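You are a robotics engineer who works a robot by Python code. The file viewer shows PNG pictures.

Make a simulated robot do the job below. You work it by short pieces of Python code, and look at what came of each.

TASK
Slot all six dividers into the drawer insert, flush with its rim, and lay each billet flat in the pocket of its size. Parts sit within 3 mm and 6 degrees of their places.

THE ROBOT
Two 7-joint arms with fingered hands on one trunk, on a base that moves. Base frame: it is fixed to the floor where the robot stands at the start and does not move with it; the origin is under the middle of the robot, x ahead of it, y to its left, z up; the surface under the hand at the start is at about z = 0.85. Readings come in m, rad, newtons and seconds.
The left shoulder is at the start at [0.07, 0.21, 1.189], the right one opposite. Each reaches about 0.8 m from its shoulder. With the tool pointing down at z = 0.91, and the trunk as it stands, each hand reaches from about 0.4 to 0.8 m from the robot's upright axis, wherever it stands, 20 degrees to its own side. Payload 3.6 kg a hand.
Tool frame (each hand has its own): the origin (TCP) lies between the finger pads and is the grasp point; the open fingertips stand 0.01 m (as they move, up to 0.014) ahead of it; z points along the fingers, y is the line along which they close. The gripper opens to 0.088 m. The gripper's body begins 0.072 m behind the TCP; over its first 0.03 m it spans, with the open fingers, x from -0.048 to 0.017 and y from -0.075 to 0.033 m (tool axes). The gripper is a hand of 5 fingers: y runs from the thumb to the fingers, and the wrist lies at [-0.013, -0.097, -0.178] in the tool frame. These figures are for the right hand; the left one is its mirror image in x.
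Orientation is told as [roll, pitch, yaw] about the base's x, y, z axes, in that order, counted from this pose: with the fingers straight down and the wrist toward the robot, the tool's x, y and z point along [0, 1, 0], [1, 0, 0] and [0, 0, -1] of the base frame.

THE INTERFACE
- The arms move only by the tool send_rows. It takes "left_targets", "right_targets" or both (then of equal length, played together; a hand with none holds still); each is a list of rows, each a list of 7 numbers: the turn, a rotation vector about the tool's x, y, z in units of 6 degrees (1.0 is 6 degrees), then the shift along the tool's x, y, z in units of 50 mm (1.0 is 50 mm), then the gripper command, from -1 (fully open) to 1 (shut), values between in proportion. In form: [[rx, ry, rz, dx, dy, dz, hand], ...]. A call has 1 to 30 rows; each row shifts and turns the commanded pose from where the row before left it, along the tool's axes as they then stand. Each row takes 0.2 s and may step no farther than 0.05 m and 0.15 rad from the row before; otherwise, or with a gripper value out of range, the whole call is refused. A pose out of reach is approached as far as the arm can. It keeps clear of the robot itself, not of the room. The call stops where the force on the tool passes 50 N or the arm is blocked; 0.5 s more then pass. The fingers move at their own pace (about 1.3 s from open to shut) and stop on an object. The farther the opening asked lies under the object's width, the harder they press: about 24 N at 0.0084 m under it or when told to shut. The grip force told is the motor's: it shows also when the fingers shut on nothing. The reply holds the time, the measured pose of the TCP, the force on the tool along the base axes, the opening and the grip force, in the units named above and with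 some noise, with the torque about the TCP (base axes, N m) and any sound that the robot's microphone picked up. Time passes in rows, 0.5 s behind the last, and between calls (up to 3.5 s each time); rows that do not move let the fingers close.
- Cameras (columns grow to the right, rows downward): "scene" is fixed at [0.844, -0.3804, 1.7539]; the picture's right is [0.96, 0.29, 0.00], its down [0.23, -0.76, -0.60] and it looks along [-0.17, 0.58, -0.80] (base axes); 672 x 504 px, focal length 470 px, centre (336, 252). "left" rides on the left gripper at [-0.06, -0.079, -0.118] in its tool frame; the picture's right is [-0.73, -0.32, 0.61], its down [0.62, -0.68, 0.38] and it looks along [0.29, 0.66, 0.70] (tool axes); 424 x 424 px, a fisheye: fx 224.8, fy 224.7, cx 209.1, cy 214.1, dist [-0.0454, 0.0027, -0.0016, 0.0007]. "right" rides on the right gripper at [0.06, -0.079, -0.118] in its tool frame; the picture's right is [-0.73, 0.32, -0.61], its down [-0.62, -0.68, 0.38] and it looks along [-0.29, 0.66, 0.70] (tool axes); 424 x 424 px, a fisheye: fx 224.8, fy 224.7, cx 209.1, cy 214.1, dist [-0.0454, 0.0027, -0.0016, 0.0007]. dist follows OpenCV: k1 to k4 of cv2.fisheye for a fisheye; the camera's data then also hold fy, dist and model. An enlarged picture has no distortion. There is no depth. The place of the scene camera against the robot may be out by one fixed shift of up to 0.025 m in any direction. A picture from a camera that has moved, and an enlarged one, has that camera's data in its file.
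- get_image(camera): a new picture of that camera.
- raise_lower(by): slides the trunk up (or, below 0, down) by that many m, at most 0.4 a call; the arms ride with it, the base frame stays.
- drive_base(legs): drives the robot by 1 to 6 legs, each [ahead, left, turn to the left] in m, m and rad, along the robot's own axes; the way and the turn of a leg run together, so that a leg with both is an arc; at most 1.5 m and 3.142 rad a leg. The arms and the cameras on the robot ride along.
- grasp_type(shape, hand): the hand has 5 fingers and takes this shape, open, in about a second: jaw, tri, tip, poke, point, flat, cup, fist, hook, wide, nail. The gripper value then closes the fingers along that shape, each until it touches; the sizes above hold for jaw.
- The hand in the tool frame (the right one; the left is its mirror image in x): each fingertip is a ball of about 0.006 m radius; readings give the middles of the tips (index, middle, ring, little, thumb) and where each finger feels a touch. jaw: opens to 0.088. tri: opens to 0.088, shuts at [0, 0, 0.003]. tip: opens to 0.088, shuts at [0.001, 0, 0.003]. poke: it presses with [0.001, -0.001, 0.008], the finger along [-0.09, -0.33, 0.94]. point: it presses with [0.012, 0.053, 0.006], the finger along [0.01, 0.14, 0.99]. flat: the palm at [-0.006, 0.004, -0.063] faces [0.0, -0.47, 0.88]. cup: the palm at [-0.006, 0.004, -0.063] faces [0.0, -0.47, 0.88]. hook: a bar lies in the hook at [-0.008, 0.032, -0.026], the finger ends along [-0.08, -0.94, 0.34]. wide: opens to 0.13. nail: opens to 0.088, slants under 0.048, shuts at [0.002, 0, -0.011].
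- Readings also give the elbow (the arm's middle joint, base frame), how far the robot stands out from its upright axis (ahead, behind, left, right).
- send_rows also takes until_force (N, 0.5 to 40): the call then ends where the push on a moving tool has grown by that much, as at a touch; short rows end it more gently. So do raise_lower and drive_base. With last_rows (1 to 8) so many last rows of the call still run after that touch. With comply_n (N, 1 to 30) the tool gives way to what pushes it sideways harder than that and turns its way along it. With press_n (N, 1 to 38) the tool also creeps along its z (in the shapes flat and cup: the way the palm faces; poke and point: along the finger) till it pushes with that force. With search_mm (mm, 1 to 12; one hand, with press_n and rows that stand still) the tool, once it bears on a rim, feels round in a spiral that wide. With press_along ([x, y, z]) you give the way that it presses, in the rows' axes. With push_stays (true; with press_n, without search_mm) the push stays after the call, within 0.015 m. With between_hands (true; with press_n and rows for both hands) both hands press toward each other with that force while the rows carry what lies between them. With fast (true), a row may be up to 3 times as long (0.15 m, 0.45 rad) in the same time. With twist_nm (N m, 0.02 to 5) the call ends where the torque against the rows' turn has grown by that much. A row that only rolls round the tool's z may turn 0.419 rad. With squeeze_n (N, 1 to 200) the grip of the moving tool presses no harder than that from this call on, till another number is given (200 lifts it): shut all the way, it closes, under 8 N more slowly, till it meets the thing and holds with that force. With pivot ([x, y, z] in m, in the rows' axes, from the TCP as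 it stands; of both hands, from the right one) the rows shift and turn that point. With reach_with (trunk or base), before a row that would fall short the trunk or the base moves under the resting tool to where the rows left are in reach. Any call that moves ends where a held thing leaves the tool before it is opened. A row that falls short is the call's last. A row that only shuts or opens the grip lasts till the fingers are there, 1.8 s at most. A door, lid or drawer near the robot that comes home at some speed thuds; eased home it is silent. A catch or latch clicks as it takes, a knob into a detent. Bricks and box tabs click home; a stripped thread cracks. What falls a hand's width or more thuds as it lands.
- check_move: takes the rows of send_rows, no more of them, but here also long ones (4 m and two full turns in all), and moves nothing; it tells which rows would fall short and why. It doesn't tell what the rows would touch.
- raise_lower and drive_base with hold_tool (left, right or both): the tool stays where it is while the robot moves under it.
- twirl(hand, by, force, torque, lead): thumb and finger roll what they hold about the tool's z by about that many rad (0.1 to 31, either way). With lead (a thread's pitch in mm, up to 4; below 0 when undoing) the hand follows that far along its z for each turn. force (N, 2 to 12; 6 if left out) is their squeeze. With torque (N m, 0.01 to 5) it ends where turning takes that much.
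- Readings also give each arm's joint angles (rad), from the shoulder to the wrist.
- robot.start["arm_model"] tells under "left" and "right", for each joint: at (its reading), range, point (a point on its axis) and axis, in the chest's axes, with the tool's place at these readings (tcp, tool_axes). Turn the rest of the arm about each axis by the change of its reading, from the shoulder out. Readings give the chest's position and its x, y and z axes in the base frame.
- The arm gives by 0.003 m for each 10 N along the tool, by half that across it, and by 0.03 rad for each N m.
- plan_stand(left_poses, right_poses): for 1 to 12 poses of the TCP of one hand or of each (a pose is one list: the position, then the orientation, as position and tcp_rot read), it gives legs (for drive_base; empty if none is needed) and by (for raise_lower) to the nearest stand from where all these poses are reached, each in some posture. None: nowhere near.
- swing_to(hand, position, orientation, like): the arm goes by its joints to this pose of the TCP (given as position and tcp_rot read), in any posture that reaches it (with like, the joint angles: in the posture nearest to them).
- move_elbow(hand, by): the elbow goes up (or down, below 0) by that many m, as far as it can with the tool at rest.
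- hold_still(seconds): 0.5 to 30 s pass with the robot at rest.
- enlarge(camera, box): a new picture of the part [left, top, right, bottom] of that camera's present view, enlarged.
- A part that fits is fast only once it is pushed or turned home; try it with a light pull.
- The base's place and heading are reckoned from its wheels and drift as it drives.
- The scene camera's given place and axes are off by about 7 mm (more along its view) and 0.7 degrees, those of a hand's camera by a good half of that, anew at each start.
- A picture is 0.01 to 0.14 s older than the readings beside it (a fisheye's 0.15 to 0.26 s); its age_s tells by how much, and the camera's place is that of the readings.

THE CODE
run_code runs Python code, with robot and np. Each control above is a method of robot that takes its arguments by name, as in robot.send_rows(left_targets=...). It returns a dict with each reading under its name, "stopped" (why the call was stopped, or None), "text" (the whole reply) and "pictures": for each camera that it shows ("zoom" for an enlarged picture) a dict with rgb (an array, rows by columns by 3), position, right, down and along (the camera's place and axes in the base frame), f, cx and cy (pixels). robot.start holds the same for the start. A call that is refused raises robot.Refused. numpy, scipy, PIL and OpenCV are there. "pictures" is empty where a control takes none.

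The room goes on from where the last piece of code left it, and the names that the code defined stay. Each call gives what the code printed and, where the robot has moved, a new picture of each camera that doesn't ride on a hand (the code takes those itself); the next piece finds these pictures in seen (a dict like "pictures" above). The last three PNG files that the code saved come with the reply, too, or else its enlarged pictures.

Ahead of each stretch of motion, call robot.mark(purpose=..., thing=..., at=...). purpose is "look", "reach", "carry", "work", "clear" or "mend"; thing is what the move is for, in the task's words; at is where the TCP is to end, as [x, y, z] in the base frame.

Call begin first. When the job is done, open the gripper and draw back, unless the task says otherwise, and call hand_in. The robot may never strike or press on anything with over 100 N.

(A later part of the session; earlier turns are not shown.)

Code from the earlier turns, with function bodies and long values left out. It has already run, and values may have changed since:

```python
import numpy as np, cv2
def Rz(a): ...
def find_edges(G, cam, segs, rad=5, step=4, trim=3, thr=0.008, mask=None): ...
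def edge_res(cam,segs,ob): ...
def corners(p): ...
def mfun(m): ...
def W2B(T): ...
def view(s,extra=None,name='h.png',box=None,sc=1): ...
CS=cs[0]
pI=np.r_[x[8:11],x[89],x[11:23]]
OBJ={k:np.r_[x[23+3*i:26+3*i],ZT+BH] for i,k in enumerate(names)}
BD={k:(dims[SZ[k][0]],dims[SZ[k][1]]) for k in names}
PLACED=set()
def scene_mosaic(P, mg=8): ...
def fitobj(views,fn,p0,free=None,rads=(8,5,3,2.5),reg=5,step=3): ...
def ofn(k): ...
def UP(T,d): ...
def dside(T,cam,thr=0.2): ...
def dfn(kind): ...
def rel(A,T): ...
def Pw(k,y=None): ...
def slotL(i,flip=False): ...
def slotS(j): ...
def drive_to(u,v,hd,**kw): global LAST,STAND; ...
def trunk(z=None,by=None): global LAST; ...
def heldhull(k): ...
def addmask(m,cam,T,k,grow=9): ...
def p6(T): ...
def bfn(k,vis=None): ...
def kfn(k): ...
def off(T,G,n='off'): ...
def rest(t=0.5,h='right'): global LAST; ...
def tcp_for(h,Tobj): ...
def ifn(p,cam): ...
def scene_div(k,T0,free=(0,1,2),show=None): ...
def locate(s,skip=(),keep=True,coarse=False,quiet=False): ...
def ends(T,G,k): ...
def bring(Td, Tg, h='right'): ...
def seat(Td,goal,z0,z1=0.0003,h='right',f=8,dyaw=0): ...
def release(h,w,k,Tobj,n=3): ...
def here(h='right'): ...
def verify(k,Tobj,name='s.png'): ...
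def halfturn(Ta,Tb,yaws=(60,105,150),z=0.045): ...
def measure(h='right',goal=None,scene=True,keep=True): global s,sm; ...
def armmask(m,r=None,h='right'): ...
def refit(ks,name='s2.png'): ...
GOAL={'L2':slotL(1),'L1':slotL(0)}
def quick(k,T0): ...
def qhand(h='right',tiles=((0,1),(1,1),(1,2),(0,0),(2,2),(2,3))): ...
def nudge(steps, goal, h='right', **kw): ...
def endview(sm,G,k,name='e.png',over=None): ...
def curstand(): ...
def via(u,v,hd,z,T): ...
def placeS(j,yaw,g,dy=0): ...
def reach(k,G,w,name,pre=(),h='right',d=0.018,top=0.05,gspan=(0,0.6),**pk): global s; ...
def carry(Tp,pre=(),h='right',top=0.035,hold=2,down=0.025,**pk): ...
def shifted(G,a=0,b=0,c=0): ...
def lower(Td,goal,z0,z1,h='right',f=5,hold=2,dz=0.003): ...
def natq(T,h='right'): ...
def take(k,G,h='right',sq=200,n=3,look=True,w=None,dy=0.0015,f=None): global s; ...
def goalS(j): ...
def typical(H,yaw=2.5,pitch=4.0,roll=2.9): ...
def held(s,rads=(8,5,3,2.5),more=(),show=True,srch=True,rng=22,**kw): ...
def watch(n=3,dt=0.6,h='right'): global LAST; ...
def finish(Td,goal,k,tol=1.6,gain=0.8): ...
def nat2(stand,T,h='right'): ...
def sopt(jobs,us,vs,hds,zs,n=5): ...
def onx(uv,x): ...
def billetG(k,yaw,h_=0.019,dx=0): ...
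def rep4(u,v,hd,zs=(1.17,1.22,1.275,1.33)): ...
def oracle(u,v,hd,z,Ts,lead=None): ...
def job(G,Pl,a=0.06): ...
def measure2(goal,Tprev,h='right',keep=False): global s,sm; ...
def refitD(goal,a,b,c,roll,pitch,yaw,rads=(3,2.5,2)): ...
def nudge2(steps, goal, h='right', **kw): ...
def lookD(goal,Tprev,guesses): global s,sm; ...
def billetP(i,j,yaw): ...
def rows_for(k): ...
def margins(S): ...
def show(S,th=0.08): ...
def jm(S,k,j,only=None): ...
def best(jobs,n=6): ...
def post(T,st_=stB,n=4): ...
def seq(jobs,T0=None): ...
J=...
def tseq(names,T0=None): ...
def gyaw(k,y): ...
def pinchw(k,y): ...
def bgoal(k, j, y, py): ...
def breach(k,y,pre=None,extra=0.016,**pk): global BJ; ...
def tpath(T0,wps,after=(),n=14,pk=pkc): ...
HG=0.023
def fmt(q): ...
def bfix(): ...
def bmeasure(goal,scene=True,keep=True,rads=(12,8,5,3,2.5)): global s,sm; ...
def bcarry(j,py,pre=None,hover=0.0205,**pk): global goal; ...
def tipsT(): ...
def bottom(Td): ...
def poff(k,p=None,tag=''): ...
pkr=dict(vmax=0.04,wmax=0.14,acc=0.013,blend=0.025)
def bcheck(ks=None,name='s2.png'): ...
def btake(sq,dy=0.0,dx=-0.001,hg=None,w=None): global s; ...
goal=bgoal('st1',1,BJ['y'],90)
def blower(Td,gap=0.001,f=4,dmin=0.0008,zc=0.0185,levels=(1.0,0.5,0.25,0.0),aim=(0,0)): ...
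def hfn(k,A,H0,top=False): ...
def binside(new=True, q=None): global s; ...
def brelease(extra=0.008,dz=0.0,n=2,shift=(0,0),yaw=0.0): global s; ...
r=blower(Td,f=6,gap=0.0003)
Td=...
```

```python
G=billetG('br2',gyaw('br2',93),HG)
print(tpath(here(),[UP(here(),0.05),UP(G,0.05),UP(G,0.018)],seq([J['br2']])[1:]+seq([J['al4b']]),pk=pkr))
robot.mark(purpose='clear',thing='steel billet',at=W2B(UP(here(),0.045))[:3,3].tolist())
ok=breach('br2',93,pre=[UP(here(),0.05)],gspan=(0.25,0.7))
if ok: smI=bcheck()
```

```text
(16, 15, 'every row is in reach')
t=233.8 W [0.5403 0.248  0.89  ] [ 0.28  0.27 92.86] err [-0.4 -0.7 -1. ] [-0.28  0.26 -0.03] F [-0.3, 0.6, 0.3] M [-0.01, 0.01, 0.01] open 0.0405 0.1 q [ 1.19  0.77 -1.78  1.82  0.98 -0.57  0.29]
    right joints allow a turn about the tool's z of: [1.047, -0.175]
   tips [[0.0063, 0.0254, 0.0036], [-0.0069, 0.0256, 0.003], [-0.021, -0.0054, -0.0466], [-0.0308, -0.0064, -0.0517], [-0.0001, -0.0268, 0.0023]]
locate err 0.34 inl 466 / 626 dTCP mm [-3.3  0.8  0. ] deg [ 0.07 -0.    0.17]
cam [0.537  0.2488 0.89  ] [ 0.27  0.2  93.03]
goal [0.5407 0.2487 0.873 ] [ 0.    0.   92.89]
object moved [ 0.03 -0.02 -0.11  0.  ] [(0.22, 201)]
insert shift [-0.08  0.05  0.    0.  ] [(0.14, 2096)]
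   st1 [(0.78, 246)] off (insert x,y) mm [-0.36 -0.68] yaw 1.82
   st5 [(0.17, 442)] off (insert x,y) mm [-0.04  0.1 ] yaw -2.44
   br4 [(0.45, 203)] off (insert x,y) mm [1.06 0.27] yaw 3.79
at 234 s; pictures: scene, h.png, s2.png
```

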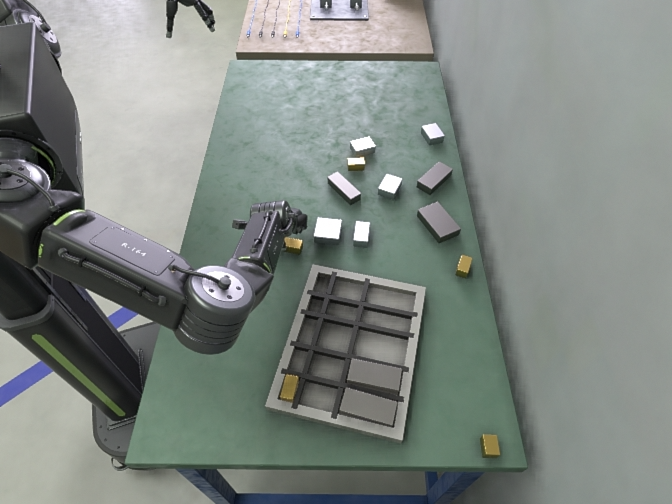

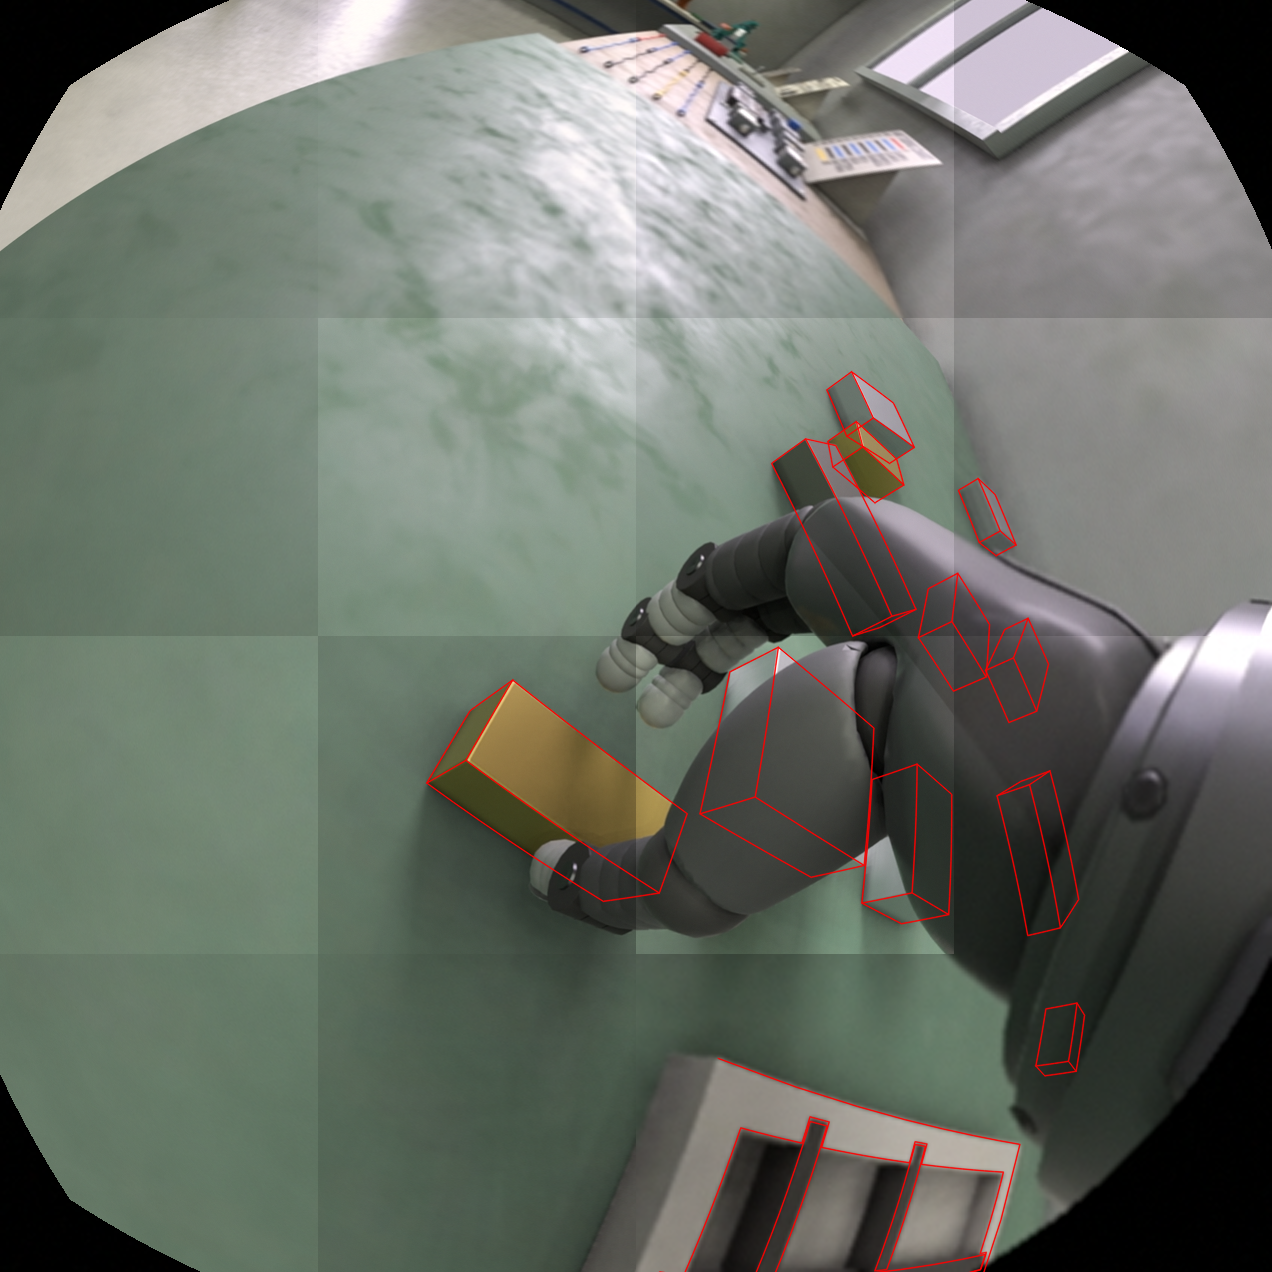

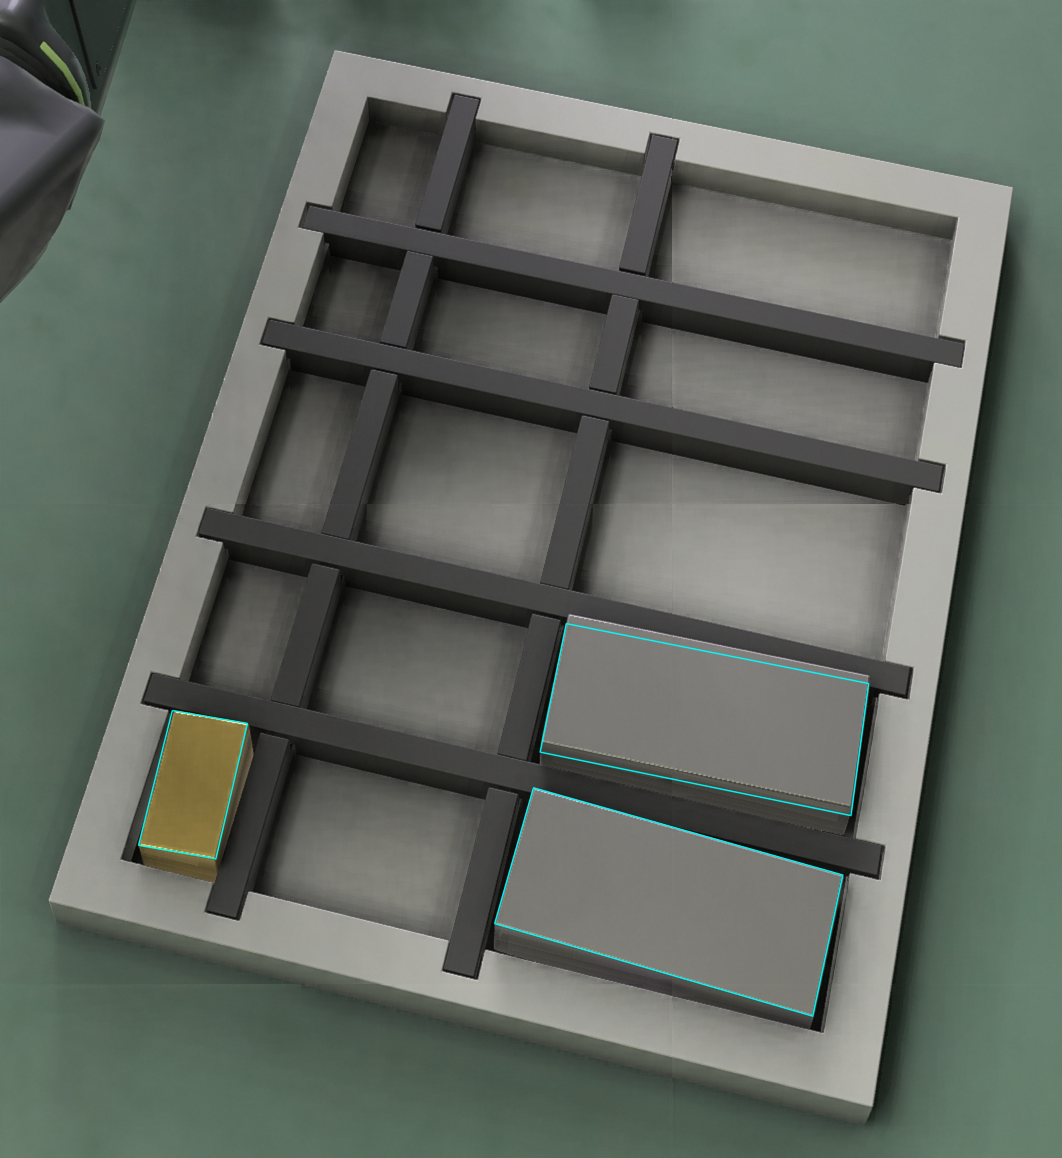

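```python
def bfit(views,k,p0=None,rng=0.003):
    p0=p6(GOAL[k])[:4] if p0 is None else p0; res=[]
    for dx in (-rng,0,rng):
        for dy in (-rng,0,rng):
            try:
                p,e=fitobj(views,ofn(k),p0+np.r_[Rz(pI[2])[:2,:2]@[dx,dy],0,0],[0,1,2],rads=(8,5,3,2.5,2),step=2)
                sc=0
                for v in views:
                    sg=ofn(k)(p,v['cam'])(p); ob=find_edges(v['G'],v['cam'],sg,2,step=2,mask=mfun(v['m'])); r_=edge_res(v['cam'],sg,ob); sc+=(np.minimum(ob[4],0.06)*(np.abs(r_)<0.9)).sum()
                res.append((sc,p,e))
            except Exception: pass
    return max(res,key=lambda t:t[0])[1:]
def bcheck(ks=None,name='s2.png'):
    smI=scene_mosaic(np.vstack(corners(pI)[0])); smI['m']=armmask(smI['m'])
    p,e=fitobj([smI],ifn,pI[:4],[0,1,2],rads=(4,2.5)); print('insert shift',((p-pI[:4])*[1e3,1e3,57.3,0]).round(2),e); ex=[]
    for k in (ks or [k for k in BD if k in PLACED]):
        try: p,e=bfit([smI],k)
        except Exception: print(k,'hidden'); continue
        poff(k,p,str(e)); ex.append(ofn(k)(p,CS)(p))
        if e[0][1]>0.6*2*sum(BD[k])*1000*1.1: OBJ[k]=p
    view(smI,np.concatenate(ex) if ex else None,name=name,box=smI['box']); return smI
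smI=bcheck()
```

```text
insert shift [-0.08  0.05  0.    0.  ] [(0.14, 2096)]
   st1 [(0.17, 424)] off (insert x,y) mm [-0.54  2.55] yaw 1.47
   st5 [(0.17, 442)] off (insert x,y) mm [-0.04  0.1 ] yaw -2.44
   br4 [(0.46, 203)] off (insert x,y) mm [1.05 0.27] yaw 3.79
at 234 s; pictures: s2.png
```

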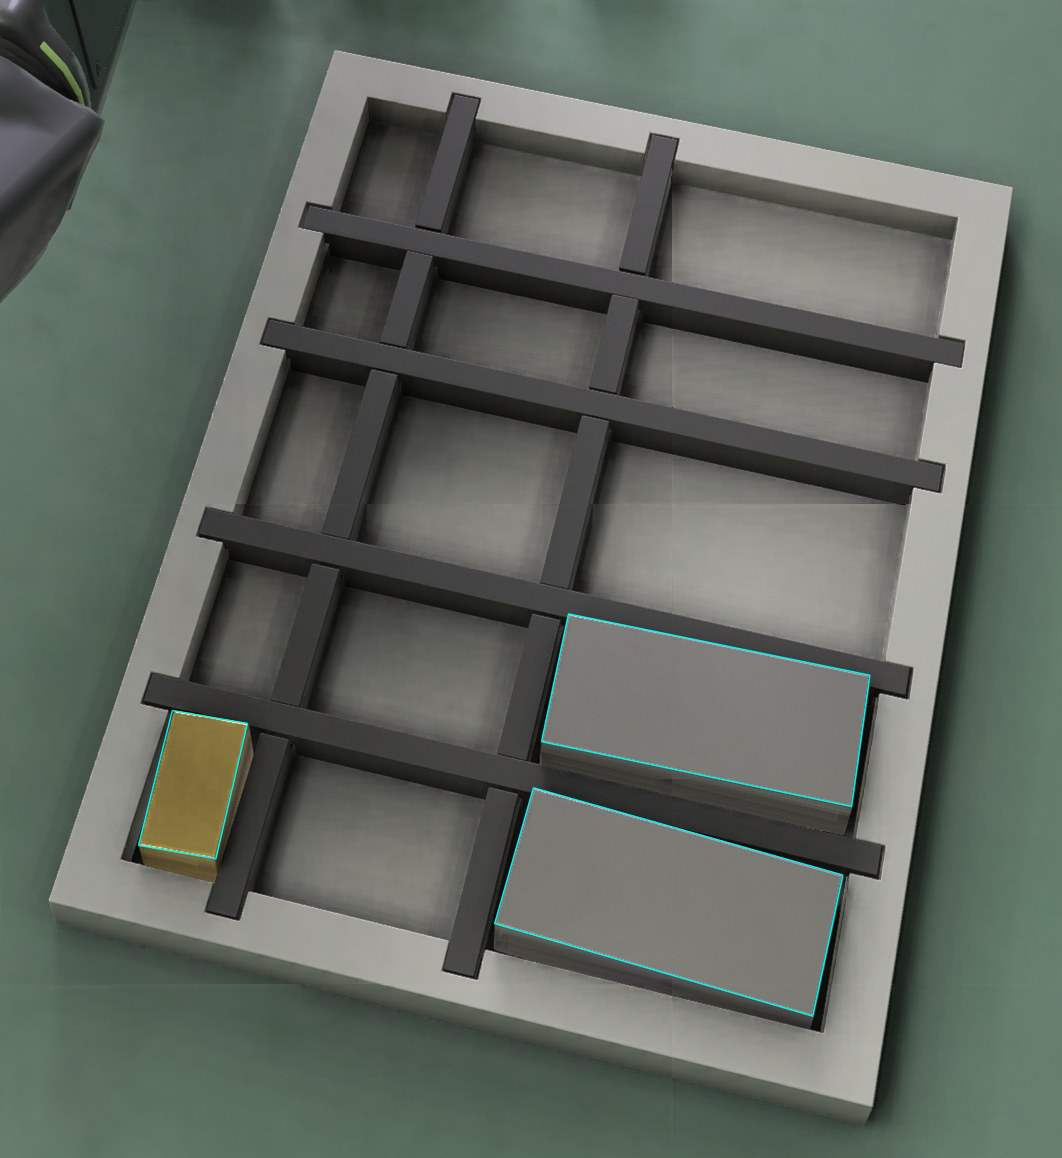

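```python
ok=btake(12,dx=-0.0007,hg=0.0232)
if ok and bcarry(2,0): Td=bmeasure(goal,scene=False); b=bottom(Td)
```

```text
t=235.1 W [0.544  0.2459 0.8721] [-0.18  0.04 93.03] err [-1.  -2.6 -2.2] [-0.24  0.08  0.4 ] F [0.8, -0.7, -0.1] M [-0.01, -0.02, 0.02] open 0.0405 0.0 q [ 1.18  0.75 -1.8   1.78  0.96 -0.52  0.29]
    right joints allow a turn about the tool's z of: [1.047, -0.175]
t=237.1 W [0.5441 0.2462 0.8719] [-0.18  0.04 93.03] err [-0.9 -2.3 -2.4] [-0.24  0.08  0.4 ] F [-0.7, 0.7, 0.8] M [0.02, -0.02, 0.0] open 0.0203 12.0 q [ 1.18  0.75 -1.8   1.78  0.96 -0.52  0.29]
    right_touch: [[0.008, 0.0105, 0.003], [-0.0077, 0.0104, 0.003], -, -, [-0.0005, -0.014, 0.0013]]
    right joints allow a turn about the tool's z of: [1.047, -0.175]
   tips [[0.0092, 0.0149, 0.0028], [-0.0075, 0.015, 0.0032], [-0.0206, -0.0059, -0.0518], [-0.0297, -0.0071, -0.0576], [0.0004, -0.0183, 0.002]]
locate err 0.39 inl 350 / 477 dTCP mm [-2.1  2.4  0.2] deg [ 0.07 -0.1   0.11]
cam [0.542  0.2486 0.872 ] [-0.28 -0.03 93.14]
goal [0.5414 0.2487 0.8732] [ 0.    0.   92.77]
on table [(0.27, 258)] moved [ 0.53 -1.    0.29  0.  ] in hand [ 0.8 -0.9 -2.7] | free fit [(0.17, 255)] rot [-0.3  0.1  0.2] mm [-0.1  0.4  0.7]
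rows 20
t=242.3 W [0.6573 0.0444 0.8967] [-0.61  0.39  3.25] err [-0.2  0.  -0.9] [-0.35  0.4   0.14] F [-0.2, 0.0, -2.2] M [-0.01, -0.04, 0.0] open 0.0189 11.8 q [ 0.92  1.18 -1.53  2.08  0.38 -1.3   1.78]
    right_touch: [[0.008, 0.0113, 0.0036], [-0.0077, 0.0113, 0.0026], -, -, [0.001, -0.0143, 0.0018]]
    right joints allow a turn about the tool's z of: [0.175, -1.047]
locate err 0.33 inl 1366 / 1775 dTCP mm [-1.3  0.4  0.1] deg [ 0.04 -0.18  0.09]
  5dof [(0.16, 170)] rot [1.2 0.2 1. ] mm [0.3 0.  0.5]
  6dof [(0.09, 254)] rot [2.  0.3 0.7] mm [-0.1  1.   2.3]
hand cam mm [-0.59 -0.84 18.44] deg [-1.78 -0.06 -0.69]
cam [0.656  0.0448 0.8968] [-0.59  0.21  3.34]
   bottom (insert x,y) mm [-1.61  0.56] height 18.5 tips over rim 16.6
at 242 s; pictures: scene, h.png
```

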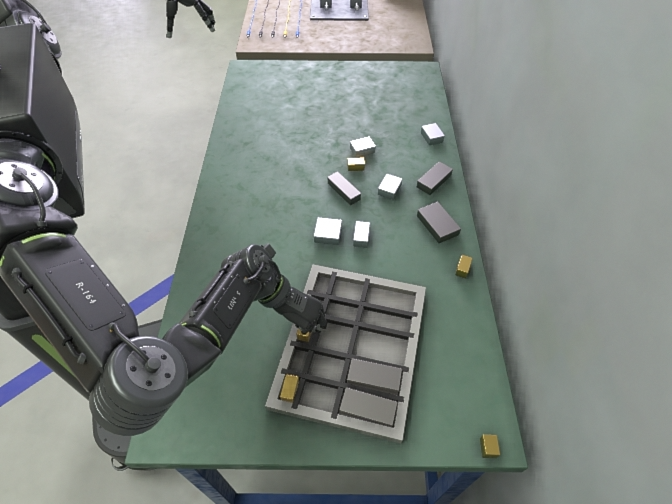

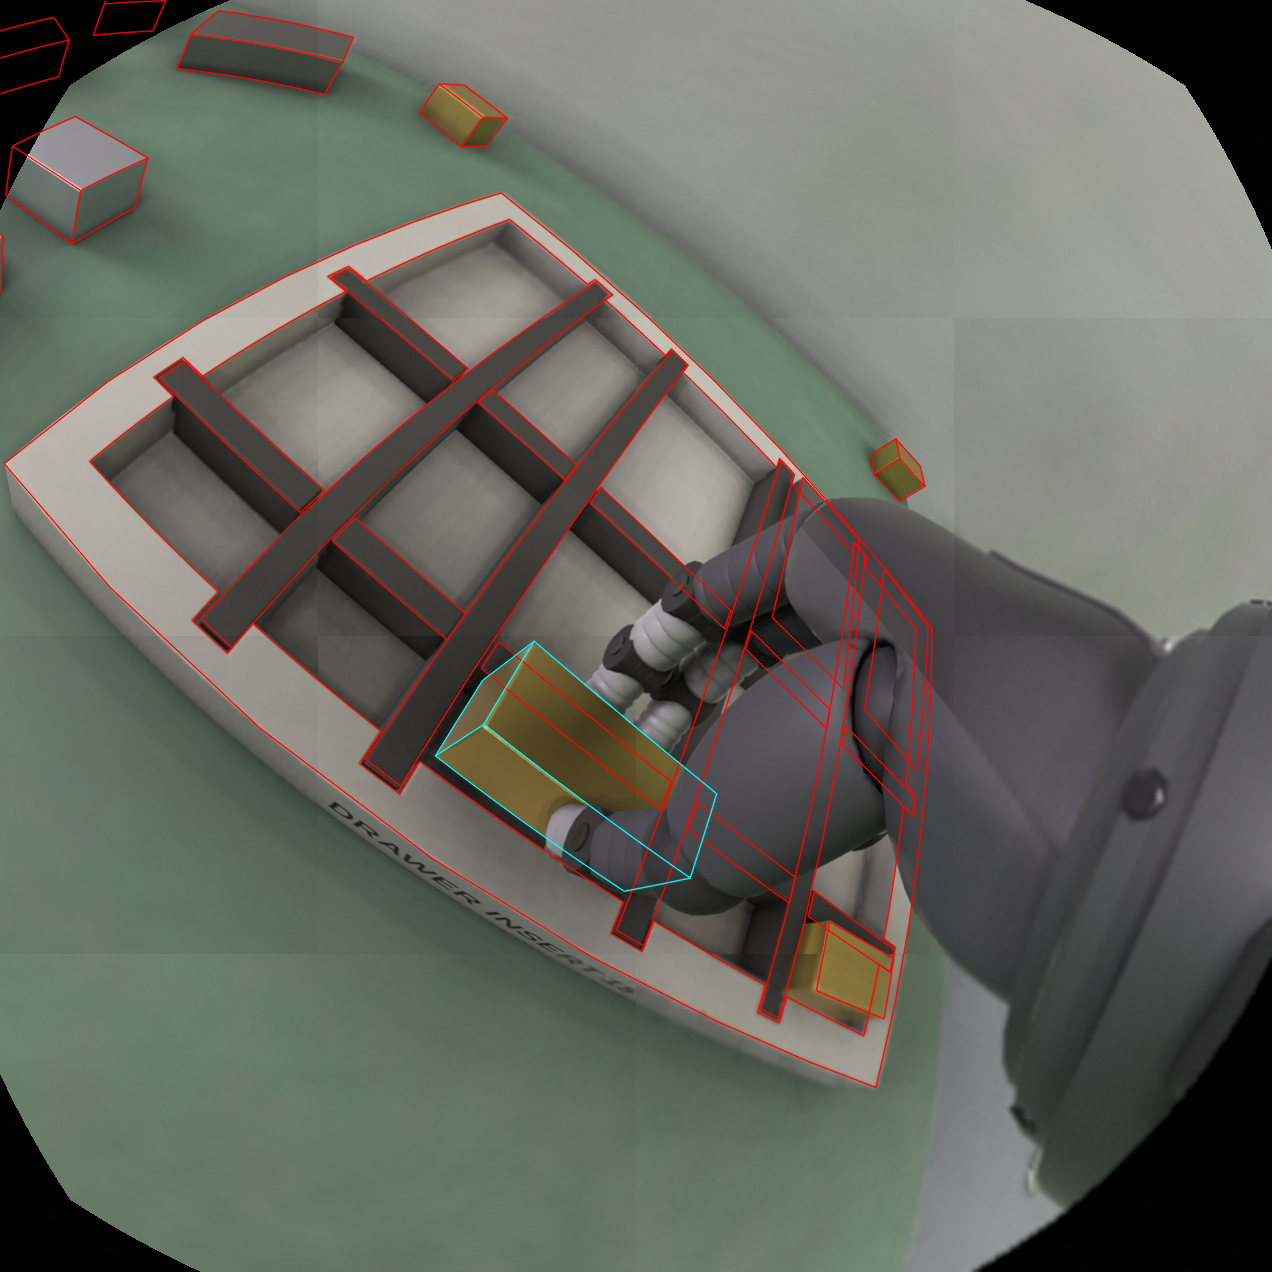

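```python
r=blower(Td,f=4,gap=0.0003)
if r: Td,b,q1=binside()
```

```text
level 1.0 drop mm 2.7
t=243.7 W [0.6591 0.0435 0.8816] [ 0.02 -1.61  3.88] err [ 0.7 -0.3 -0.3] [0.25 0.21 0.1 ] F [0.3, -0.1, -0.5] M [0.0, 0.03, 0.01] open 0.019 12.1 q [ 0.88  1.16 -1.54  2.06  0.3  -1.27  1.82]
    right_touch: [[0.0082, 0.0109, 0.003], [-0.0073, 0.0115, 0.0038], -, -, [0.0004, -0.0152, 0.0044]]
    right joints allow a turn about the tool's z of: [0.175, -1.047]
locate err 0.35 inl 1313 / 1742 dTCP mm [-2.1  0.6  1. ] deg [-0.2  -0.01 -0.01]
 unchanged:   bottom (insert x,y) mm [0.07 0.01] height 4.2 tips over rim 2.8
  top fit [(0.15, 107)] rot [ 1.6 -0.6  1. ] mm [-0.8  0.4  1.1]
   mm [0.98 0.07 4.33] deg [ 0.04 -0.51 -0.27]
   bottom (insert x,y) mm [ 0.08 -1.2 ] height 4.3 tips over rim 2.8
at 244 s; pictures: scene, h2.png
```

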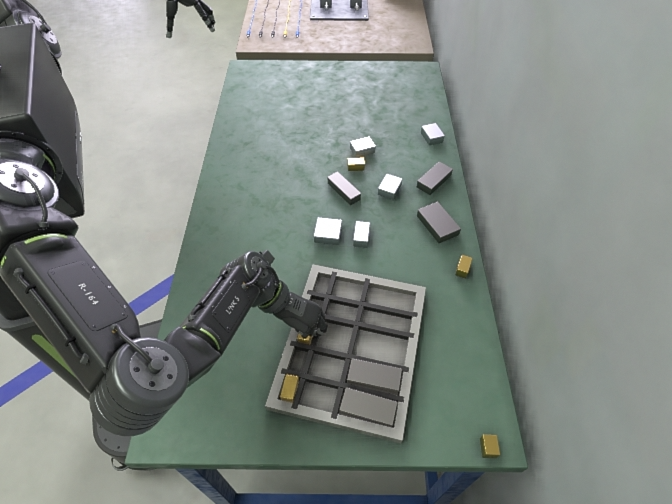

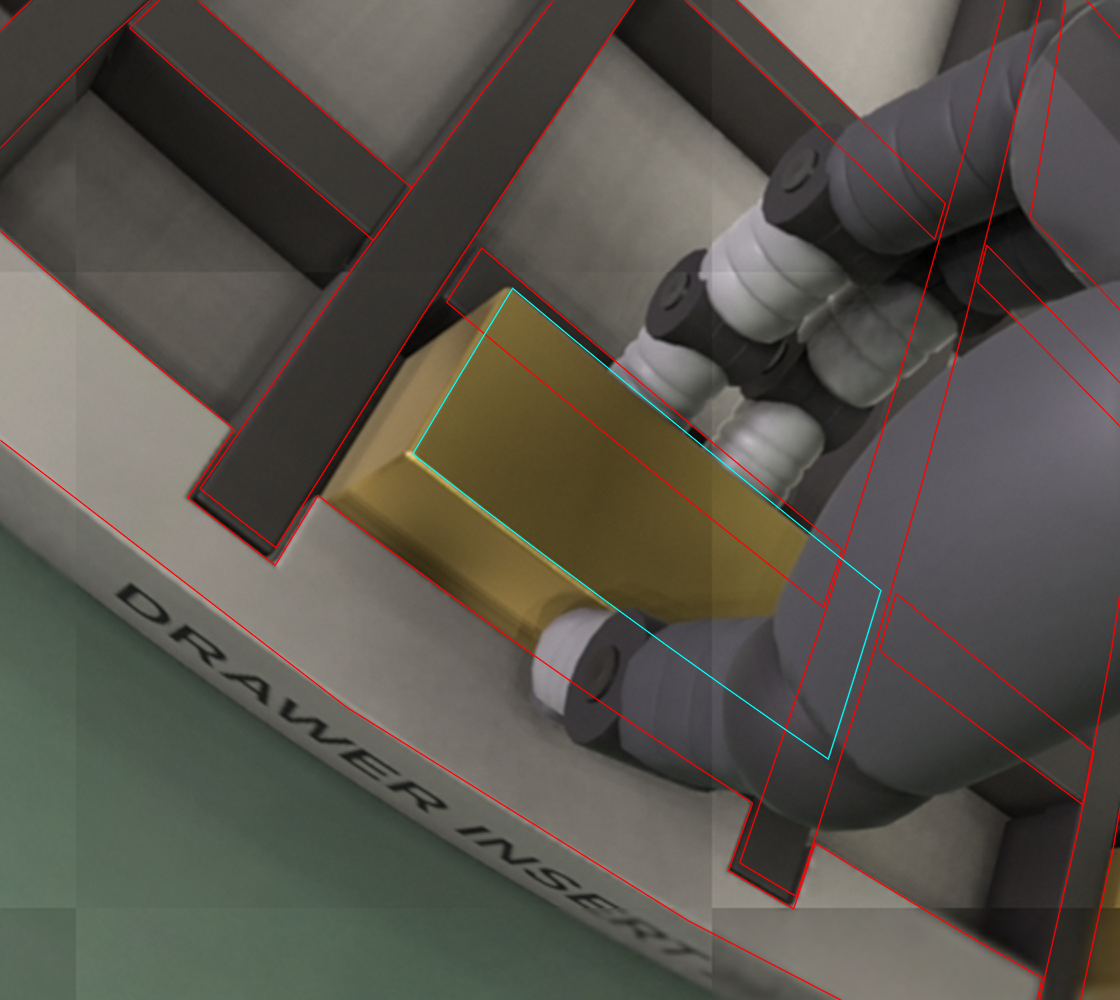

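```python
brelease(0.0005)
```

```text
t=244.9 W [0.6589 0.0438 0.8814] [-0.16 -1.5   3.82] err [ 0.5 -0.  -0.5] [0.07 0.32 0.03] F [0.0, -0.1, 1.6] M [0.02, 0.03, 0.0] open 0.0254 0.0 q [ 0.88  1.16 -1.54  2.06  0.3  -1.27  1.82]
    right_touch: [-, -, -, -, [0.004, -0.0232, 0.0104]]
    right joints allow a turn about the tool's z of: [0.175, -1.047]
   tips [[0.0086, 0.0175, 0.004], [-0.0069, 0.0183, 0.0035], [-0.0004, -0.0198, 0.0019]]
locate err 0.35 inl 1350 / 1786 dTCP mm [-2.3  1.   1. ] deg [-0.01 -0.1   0.07]
   br2 [(0.07, 110)] off (insert x,y) mm [ 1.46 -0.66] yaw 1.94
at 245 s; pictures: scene, h2.png
```

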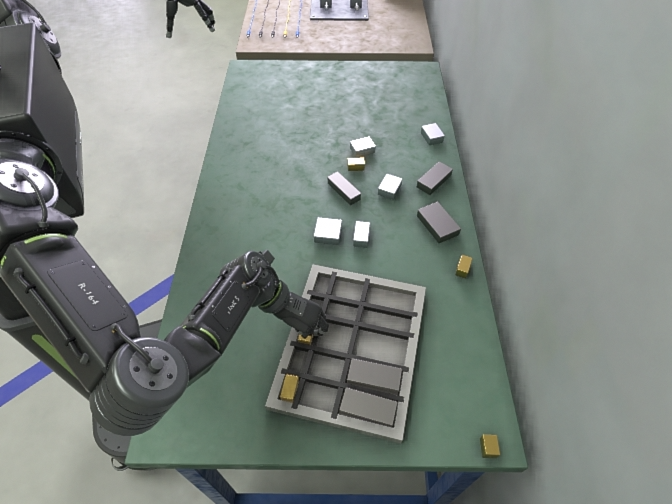

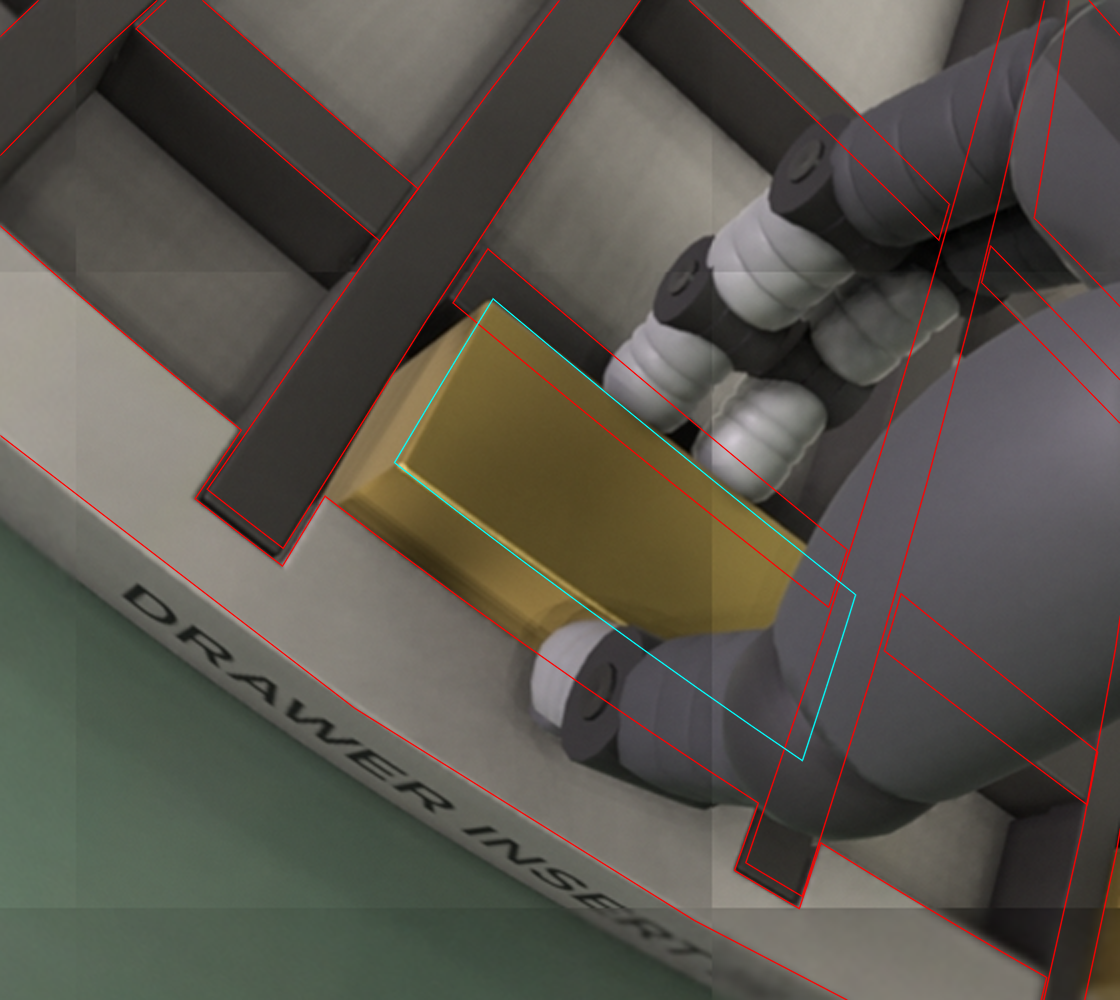

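```python
G=billetG('al4',gyaw('al4',99),HG)
print(tpath(here(),[UP(here(),0.05),UP(G,0.05),UP(G,0.018)],seq([J['al4c']])[1:]+seq([J['st2']]),pk=pkr))
robot.mark(purpose='clear',thing='brass billet',at=W2B(UP(here(),0.045))[:3,3].tolist())
ok=breach('al4',99,pre=[UP(here(),0.05)],gspan=(0.2,0.7))
if ok: smI=bcheck()
```

```text
(17, 15, 'every row is in reach')
t=249.2 W [0.6151 0.3176 0.8891] [ 0.1   0.44 99.16] err [-1.1 -0.2 -1.9] [-0.45  0.03  0.09] F [-1.5, 1.1, -0.8] M [-0.01, 0.0, -0.01] open 0.0788 0.1 q [ 1.22  0.53 -1.7   1.3   1.64 -0.6  -0.46]
    right joints allow a turn about the tool's z of: [0.0, -0.873]
   tips [[0.0073, 0.044, 0.0043], [-0.0076, 0.0442, 0.0027], [-0.0212, -0.0063, -0.0477], [-0.0302, -0.007, -0.0525], [0.0, -0.0454, 0.003]]
locate err 0.28 inl 471 / 608 dTCP mm [-1.7  2.2  0.8] deg [0.04 0.08 0.04]
cam [0.6134 0.3198 0.8899] [ 0.18  0.39 99.2 ]
goal [0.6161 0.3178 0.873 ] [ 0.    0.   99.08]
object moved [0.01 0.07 0.08 0.  ] [(0.31, 275)]
insert shift [-0.08  0.06  0.    0.  ] [(0.13, 2096)]
   st1 [(0.18, 424)] off (insert x,y) mm [-0.55  2.54] yaw 1.48
   st5 [(0.15, 442)] off (insert x,y) mm [-0.04  0.09] yaw -2.43
   br2 [(0.41, 197)] off (insert x,y) mm [ 0.62 -0.17] yaw 2.02
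   br4 [(0.38, 203)] off (insert x,y) mm [1.3 0.3] yaw 3.39
at 249 s; pictures: scene, h.png, s2.png
```

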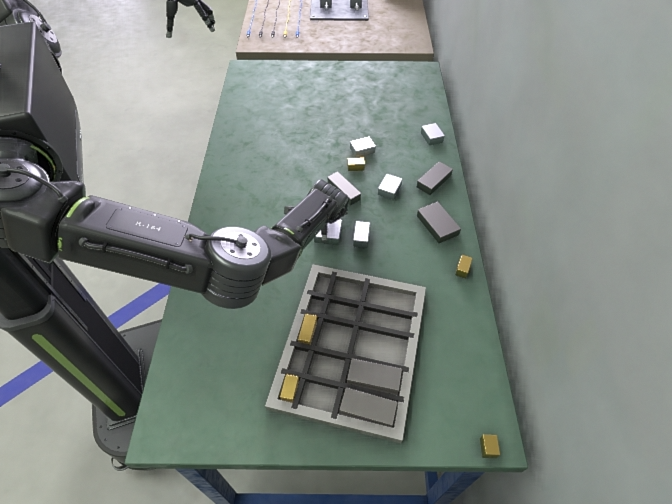

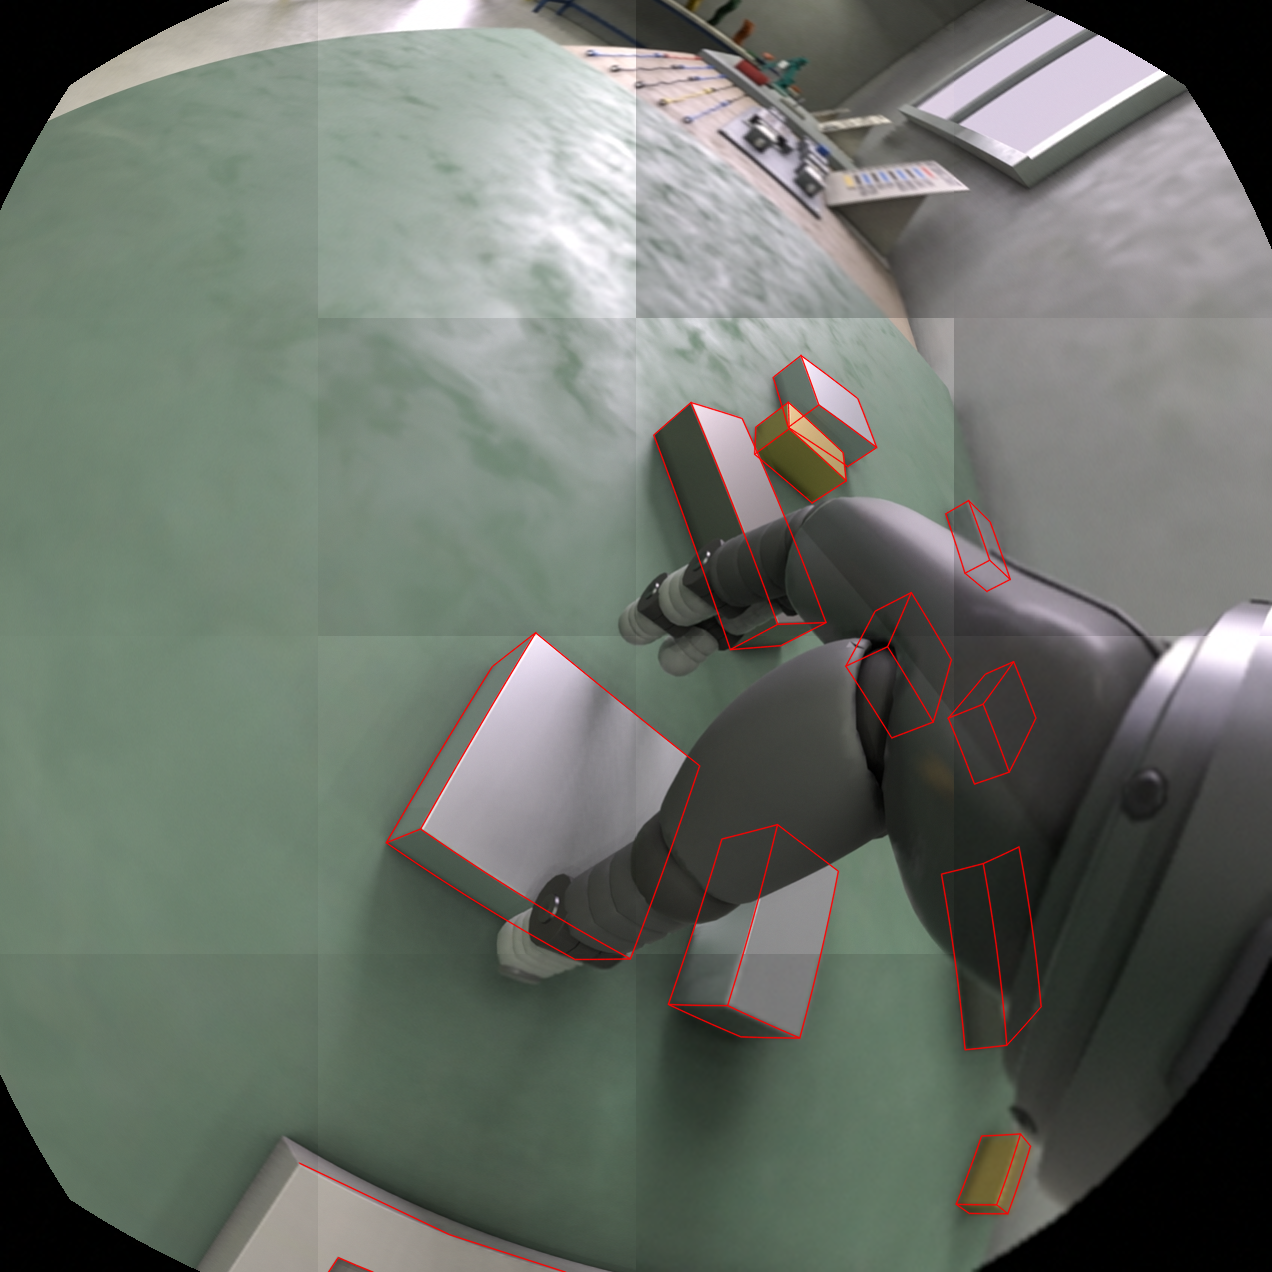

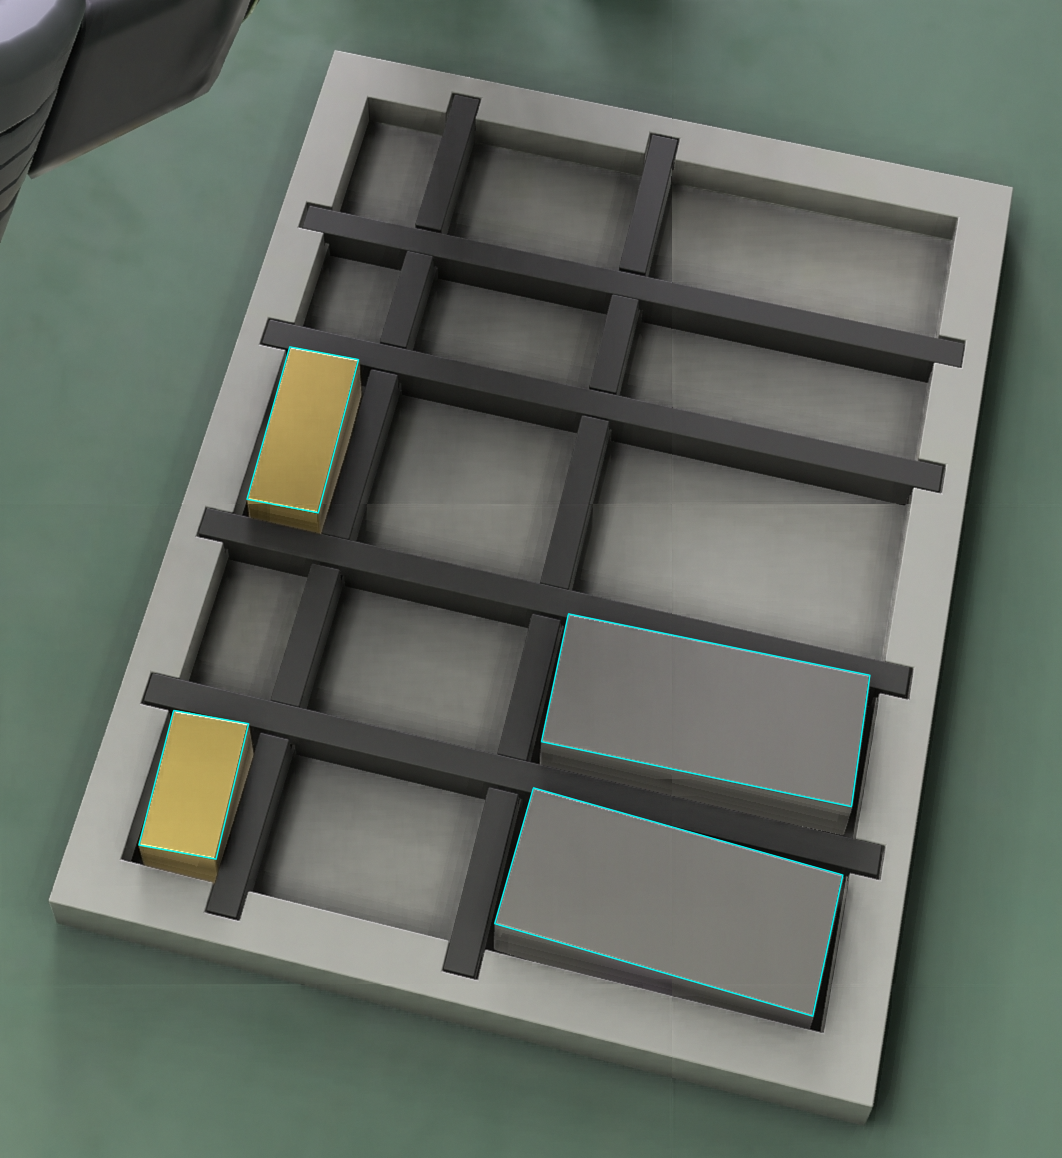

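```python
ok=btake(12,dx=-0.0003,hg=0.0237)
if ok and bcarry(2,90): Td=bmeasure(goal,scene=False); b=bottom(Td)
```

```text
t=250.4 W [0.6166 0.3144 0.8725] [ 0.27 -0.01 99.22] err [-2.6 -1.5 -2.3] [-0.44  0.39  0.2 ] F [-0.3, 0.6, 0.5] M [-0.01, 0.01, -0.04] open 0.0788 0.1 q [ 1.18  0.52 -1.68  1.26  1.66 -0.58 -0.52]
    right joints allow a turn about the tool's z of: [0.0, -0.873]
t=252.3 W [0.6167 0.3144 0.8722] [ 0.27 -0.01 99.22] err [-2.5 -1.5 -2.6] [-0.44  0.39  0.2 ] F [0.4, 0.4, -0.4] M [0.03, -0.05, -0.03] open 0.0604 11.5 q [ 1.18  0.52 -1.68  1.26  1.66 -0.58 -0.52]
    right_touch: [[0.0063, 0.0289, 0.0042], [-0.0072, 0.0284, 0.0029], -, -, [-0.0005, -0.0315, 0.0027]]
    right joints allow a turn about the tool's z of: [0.0, -0.873]
   tips [[0.0076, 0.0341, 0.004], [-0.0067, 0.033, 0.0026], [-0.0202, -0.0058, -0.0483], [-0.03, -0.0065, -0.0532], [-0.0001, -0.0352, 0.0029]]
locate err 0.31 inl 359 / 426 dTCP mm [-1.3  3.2  1.4] deg [ 0.    0.   -0.05]
cam [0.6154 0.3176 0.8736] [ 0.27 -0.02 99.18]
goal [0.6165 0.3179 0.8737] [ 0.    0.   99.15]
on table [(0.68, 371)] moved [ 0.19 -0.75  0.07  0.  ] in hand [-0.9 -0.6 -1.1] | free fit [(0.22, 370)] rot [-0.6 -0.8  0.2] mm [-0.1  0.2  0.3]
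rows 15
t=256.9 W [0.7151 0.0478 0.8979] [ 0.45  0.39 93.21] err [ 0.6 -1.  -1.3] [-0.41  0.15  0.22] F [-0.4, 0.3, -1.8] M [-0.02, -0.01, -0.02] open 0.0585 11.6 q [ 1.08  1.19 -1.57  1.47  2.07 -0.68 -1.1 ]
    right_touch: [[0.0078, 0.0286, 0.0034], [-0.006, 0.0289, 0.0028], -, -, [0.0, -0.0306, 0.003]]
    right joints allow a turn about the tool's z of: [0.349, -1.047]
locate err 0.56 inl 1315 / 2262 dTCP mm [-1.3 -0.2  1. ] deg [0.09 0.02 0.06]
  5dof [(0.14, 259)] rot [0.  0.6 0.4] mm [0.1 0.  0.6]
  6dof [(0.12, 394)] rot [0.6 1.4 0.2] mm [ 0.2 -0.2  0.4]
hand cam mm [-1.16  0.76 19.72] deg [ 1.15  0.56 -0.03]
cam [0.7138 0.0477 0.899 ] [ 0.46  0.29 93.27]
   bottom (insert x,y) mm [-1.26 -1.4 ] height 19.7 tips over rim 17.8
at 257 s; pictures: scene, h.png
```

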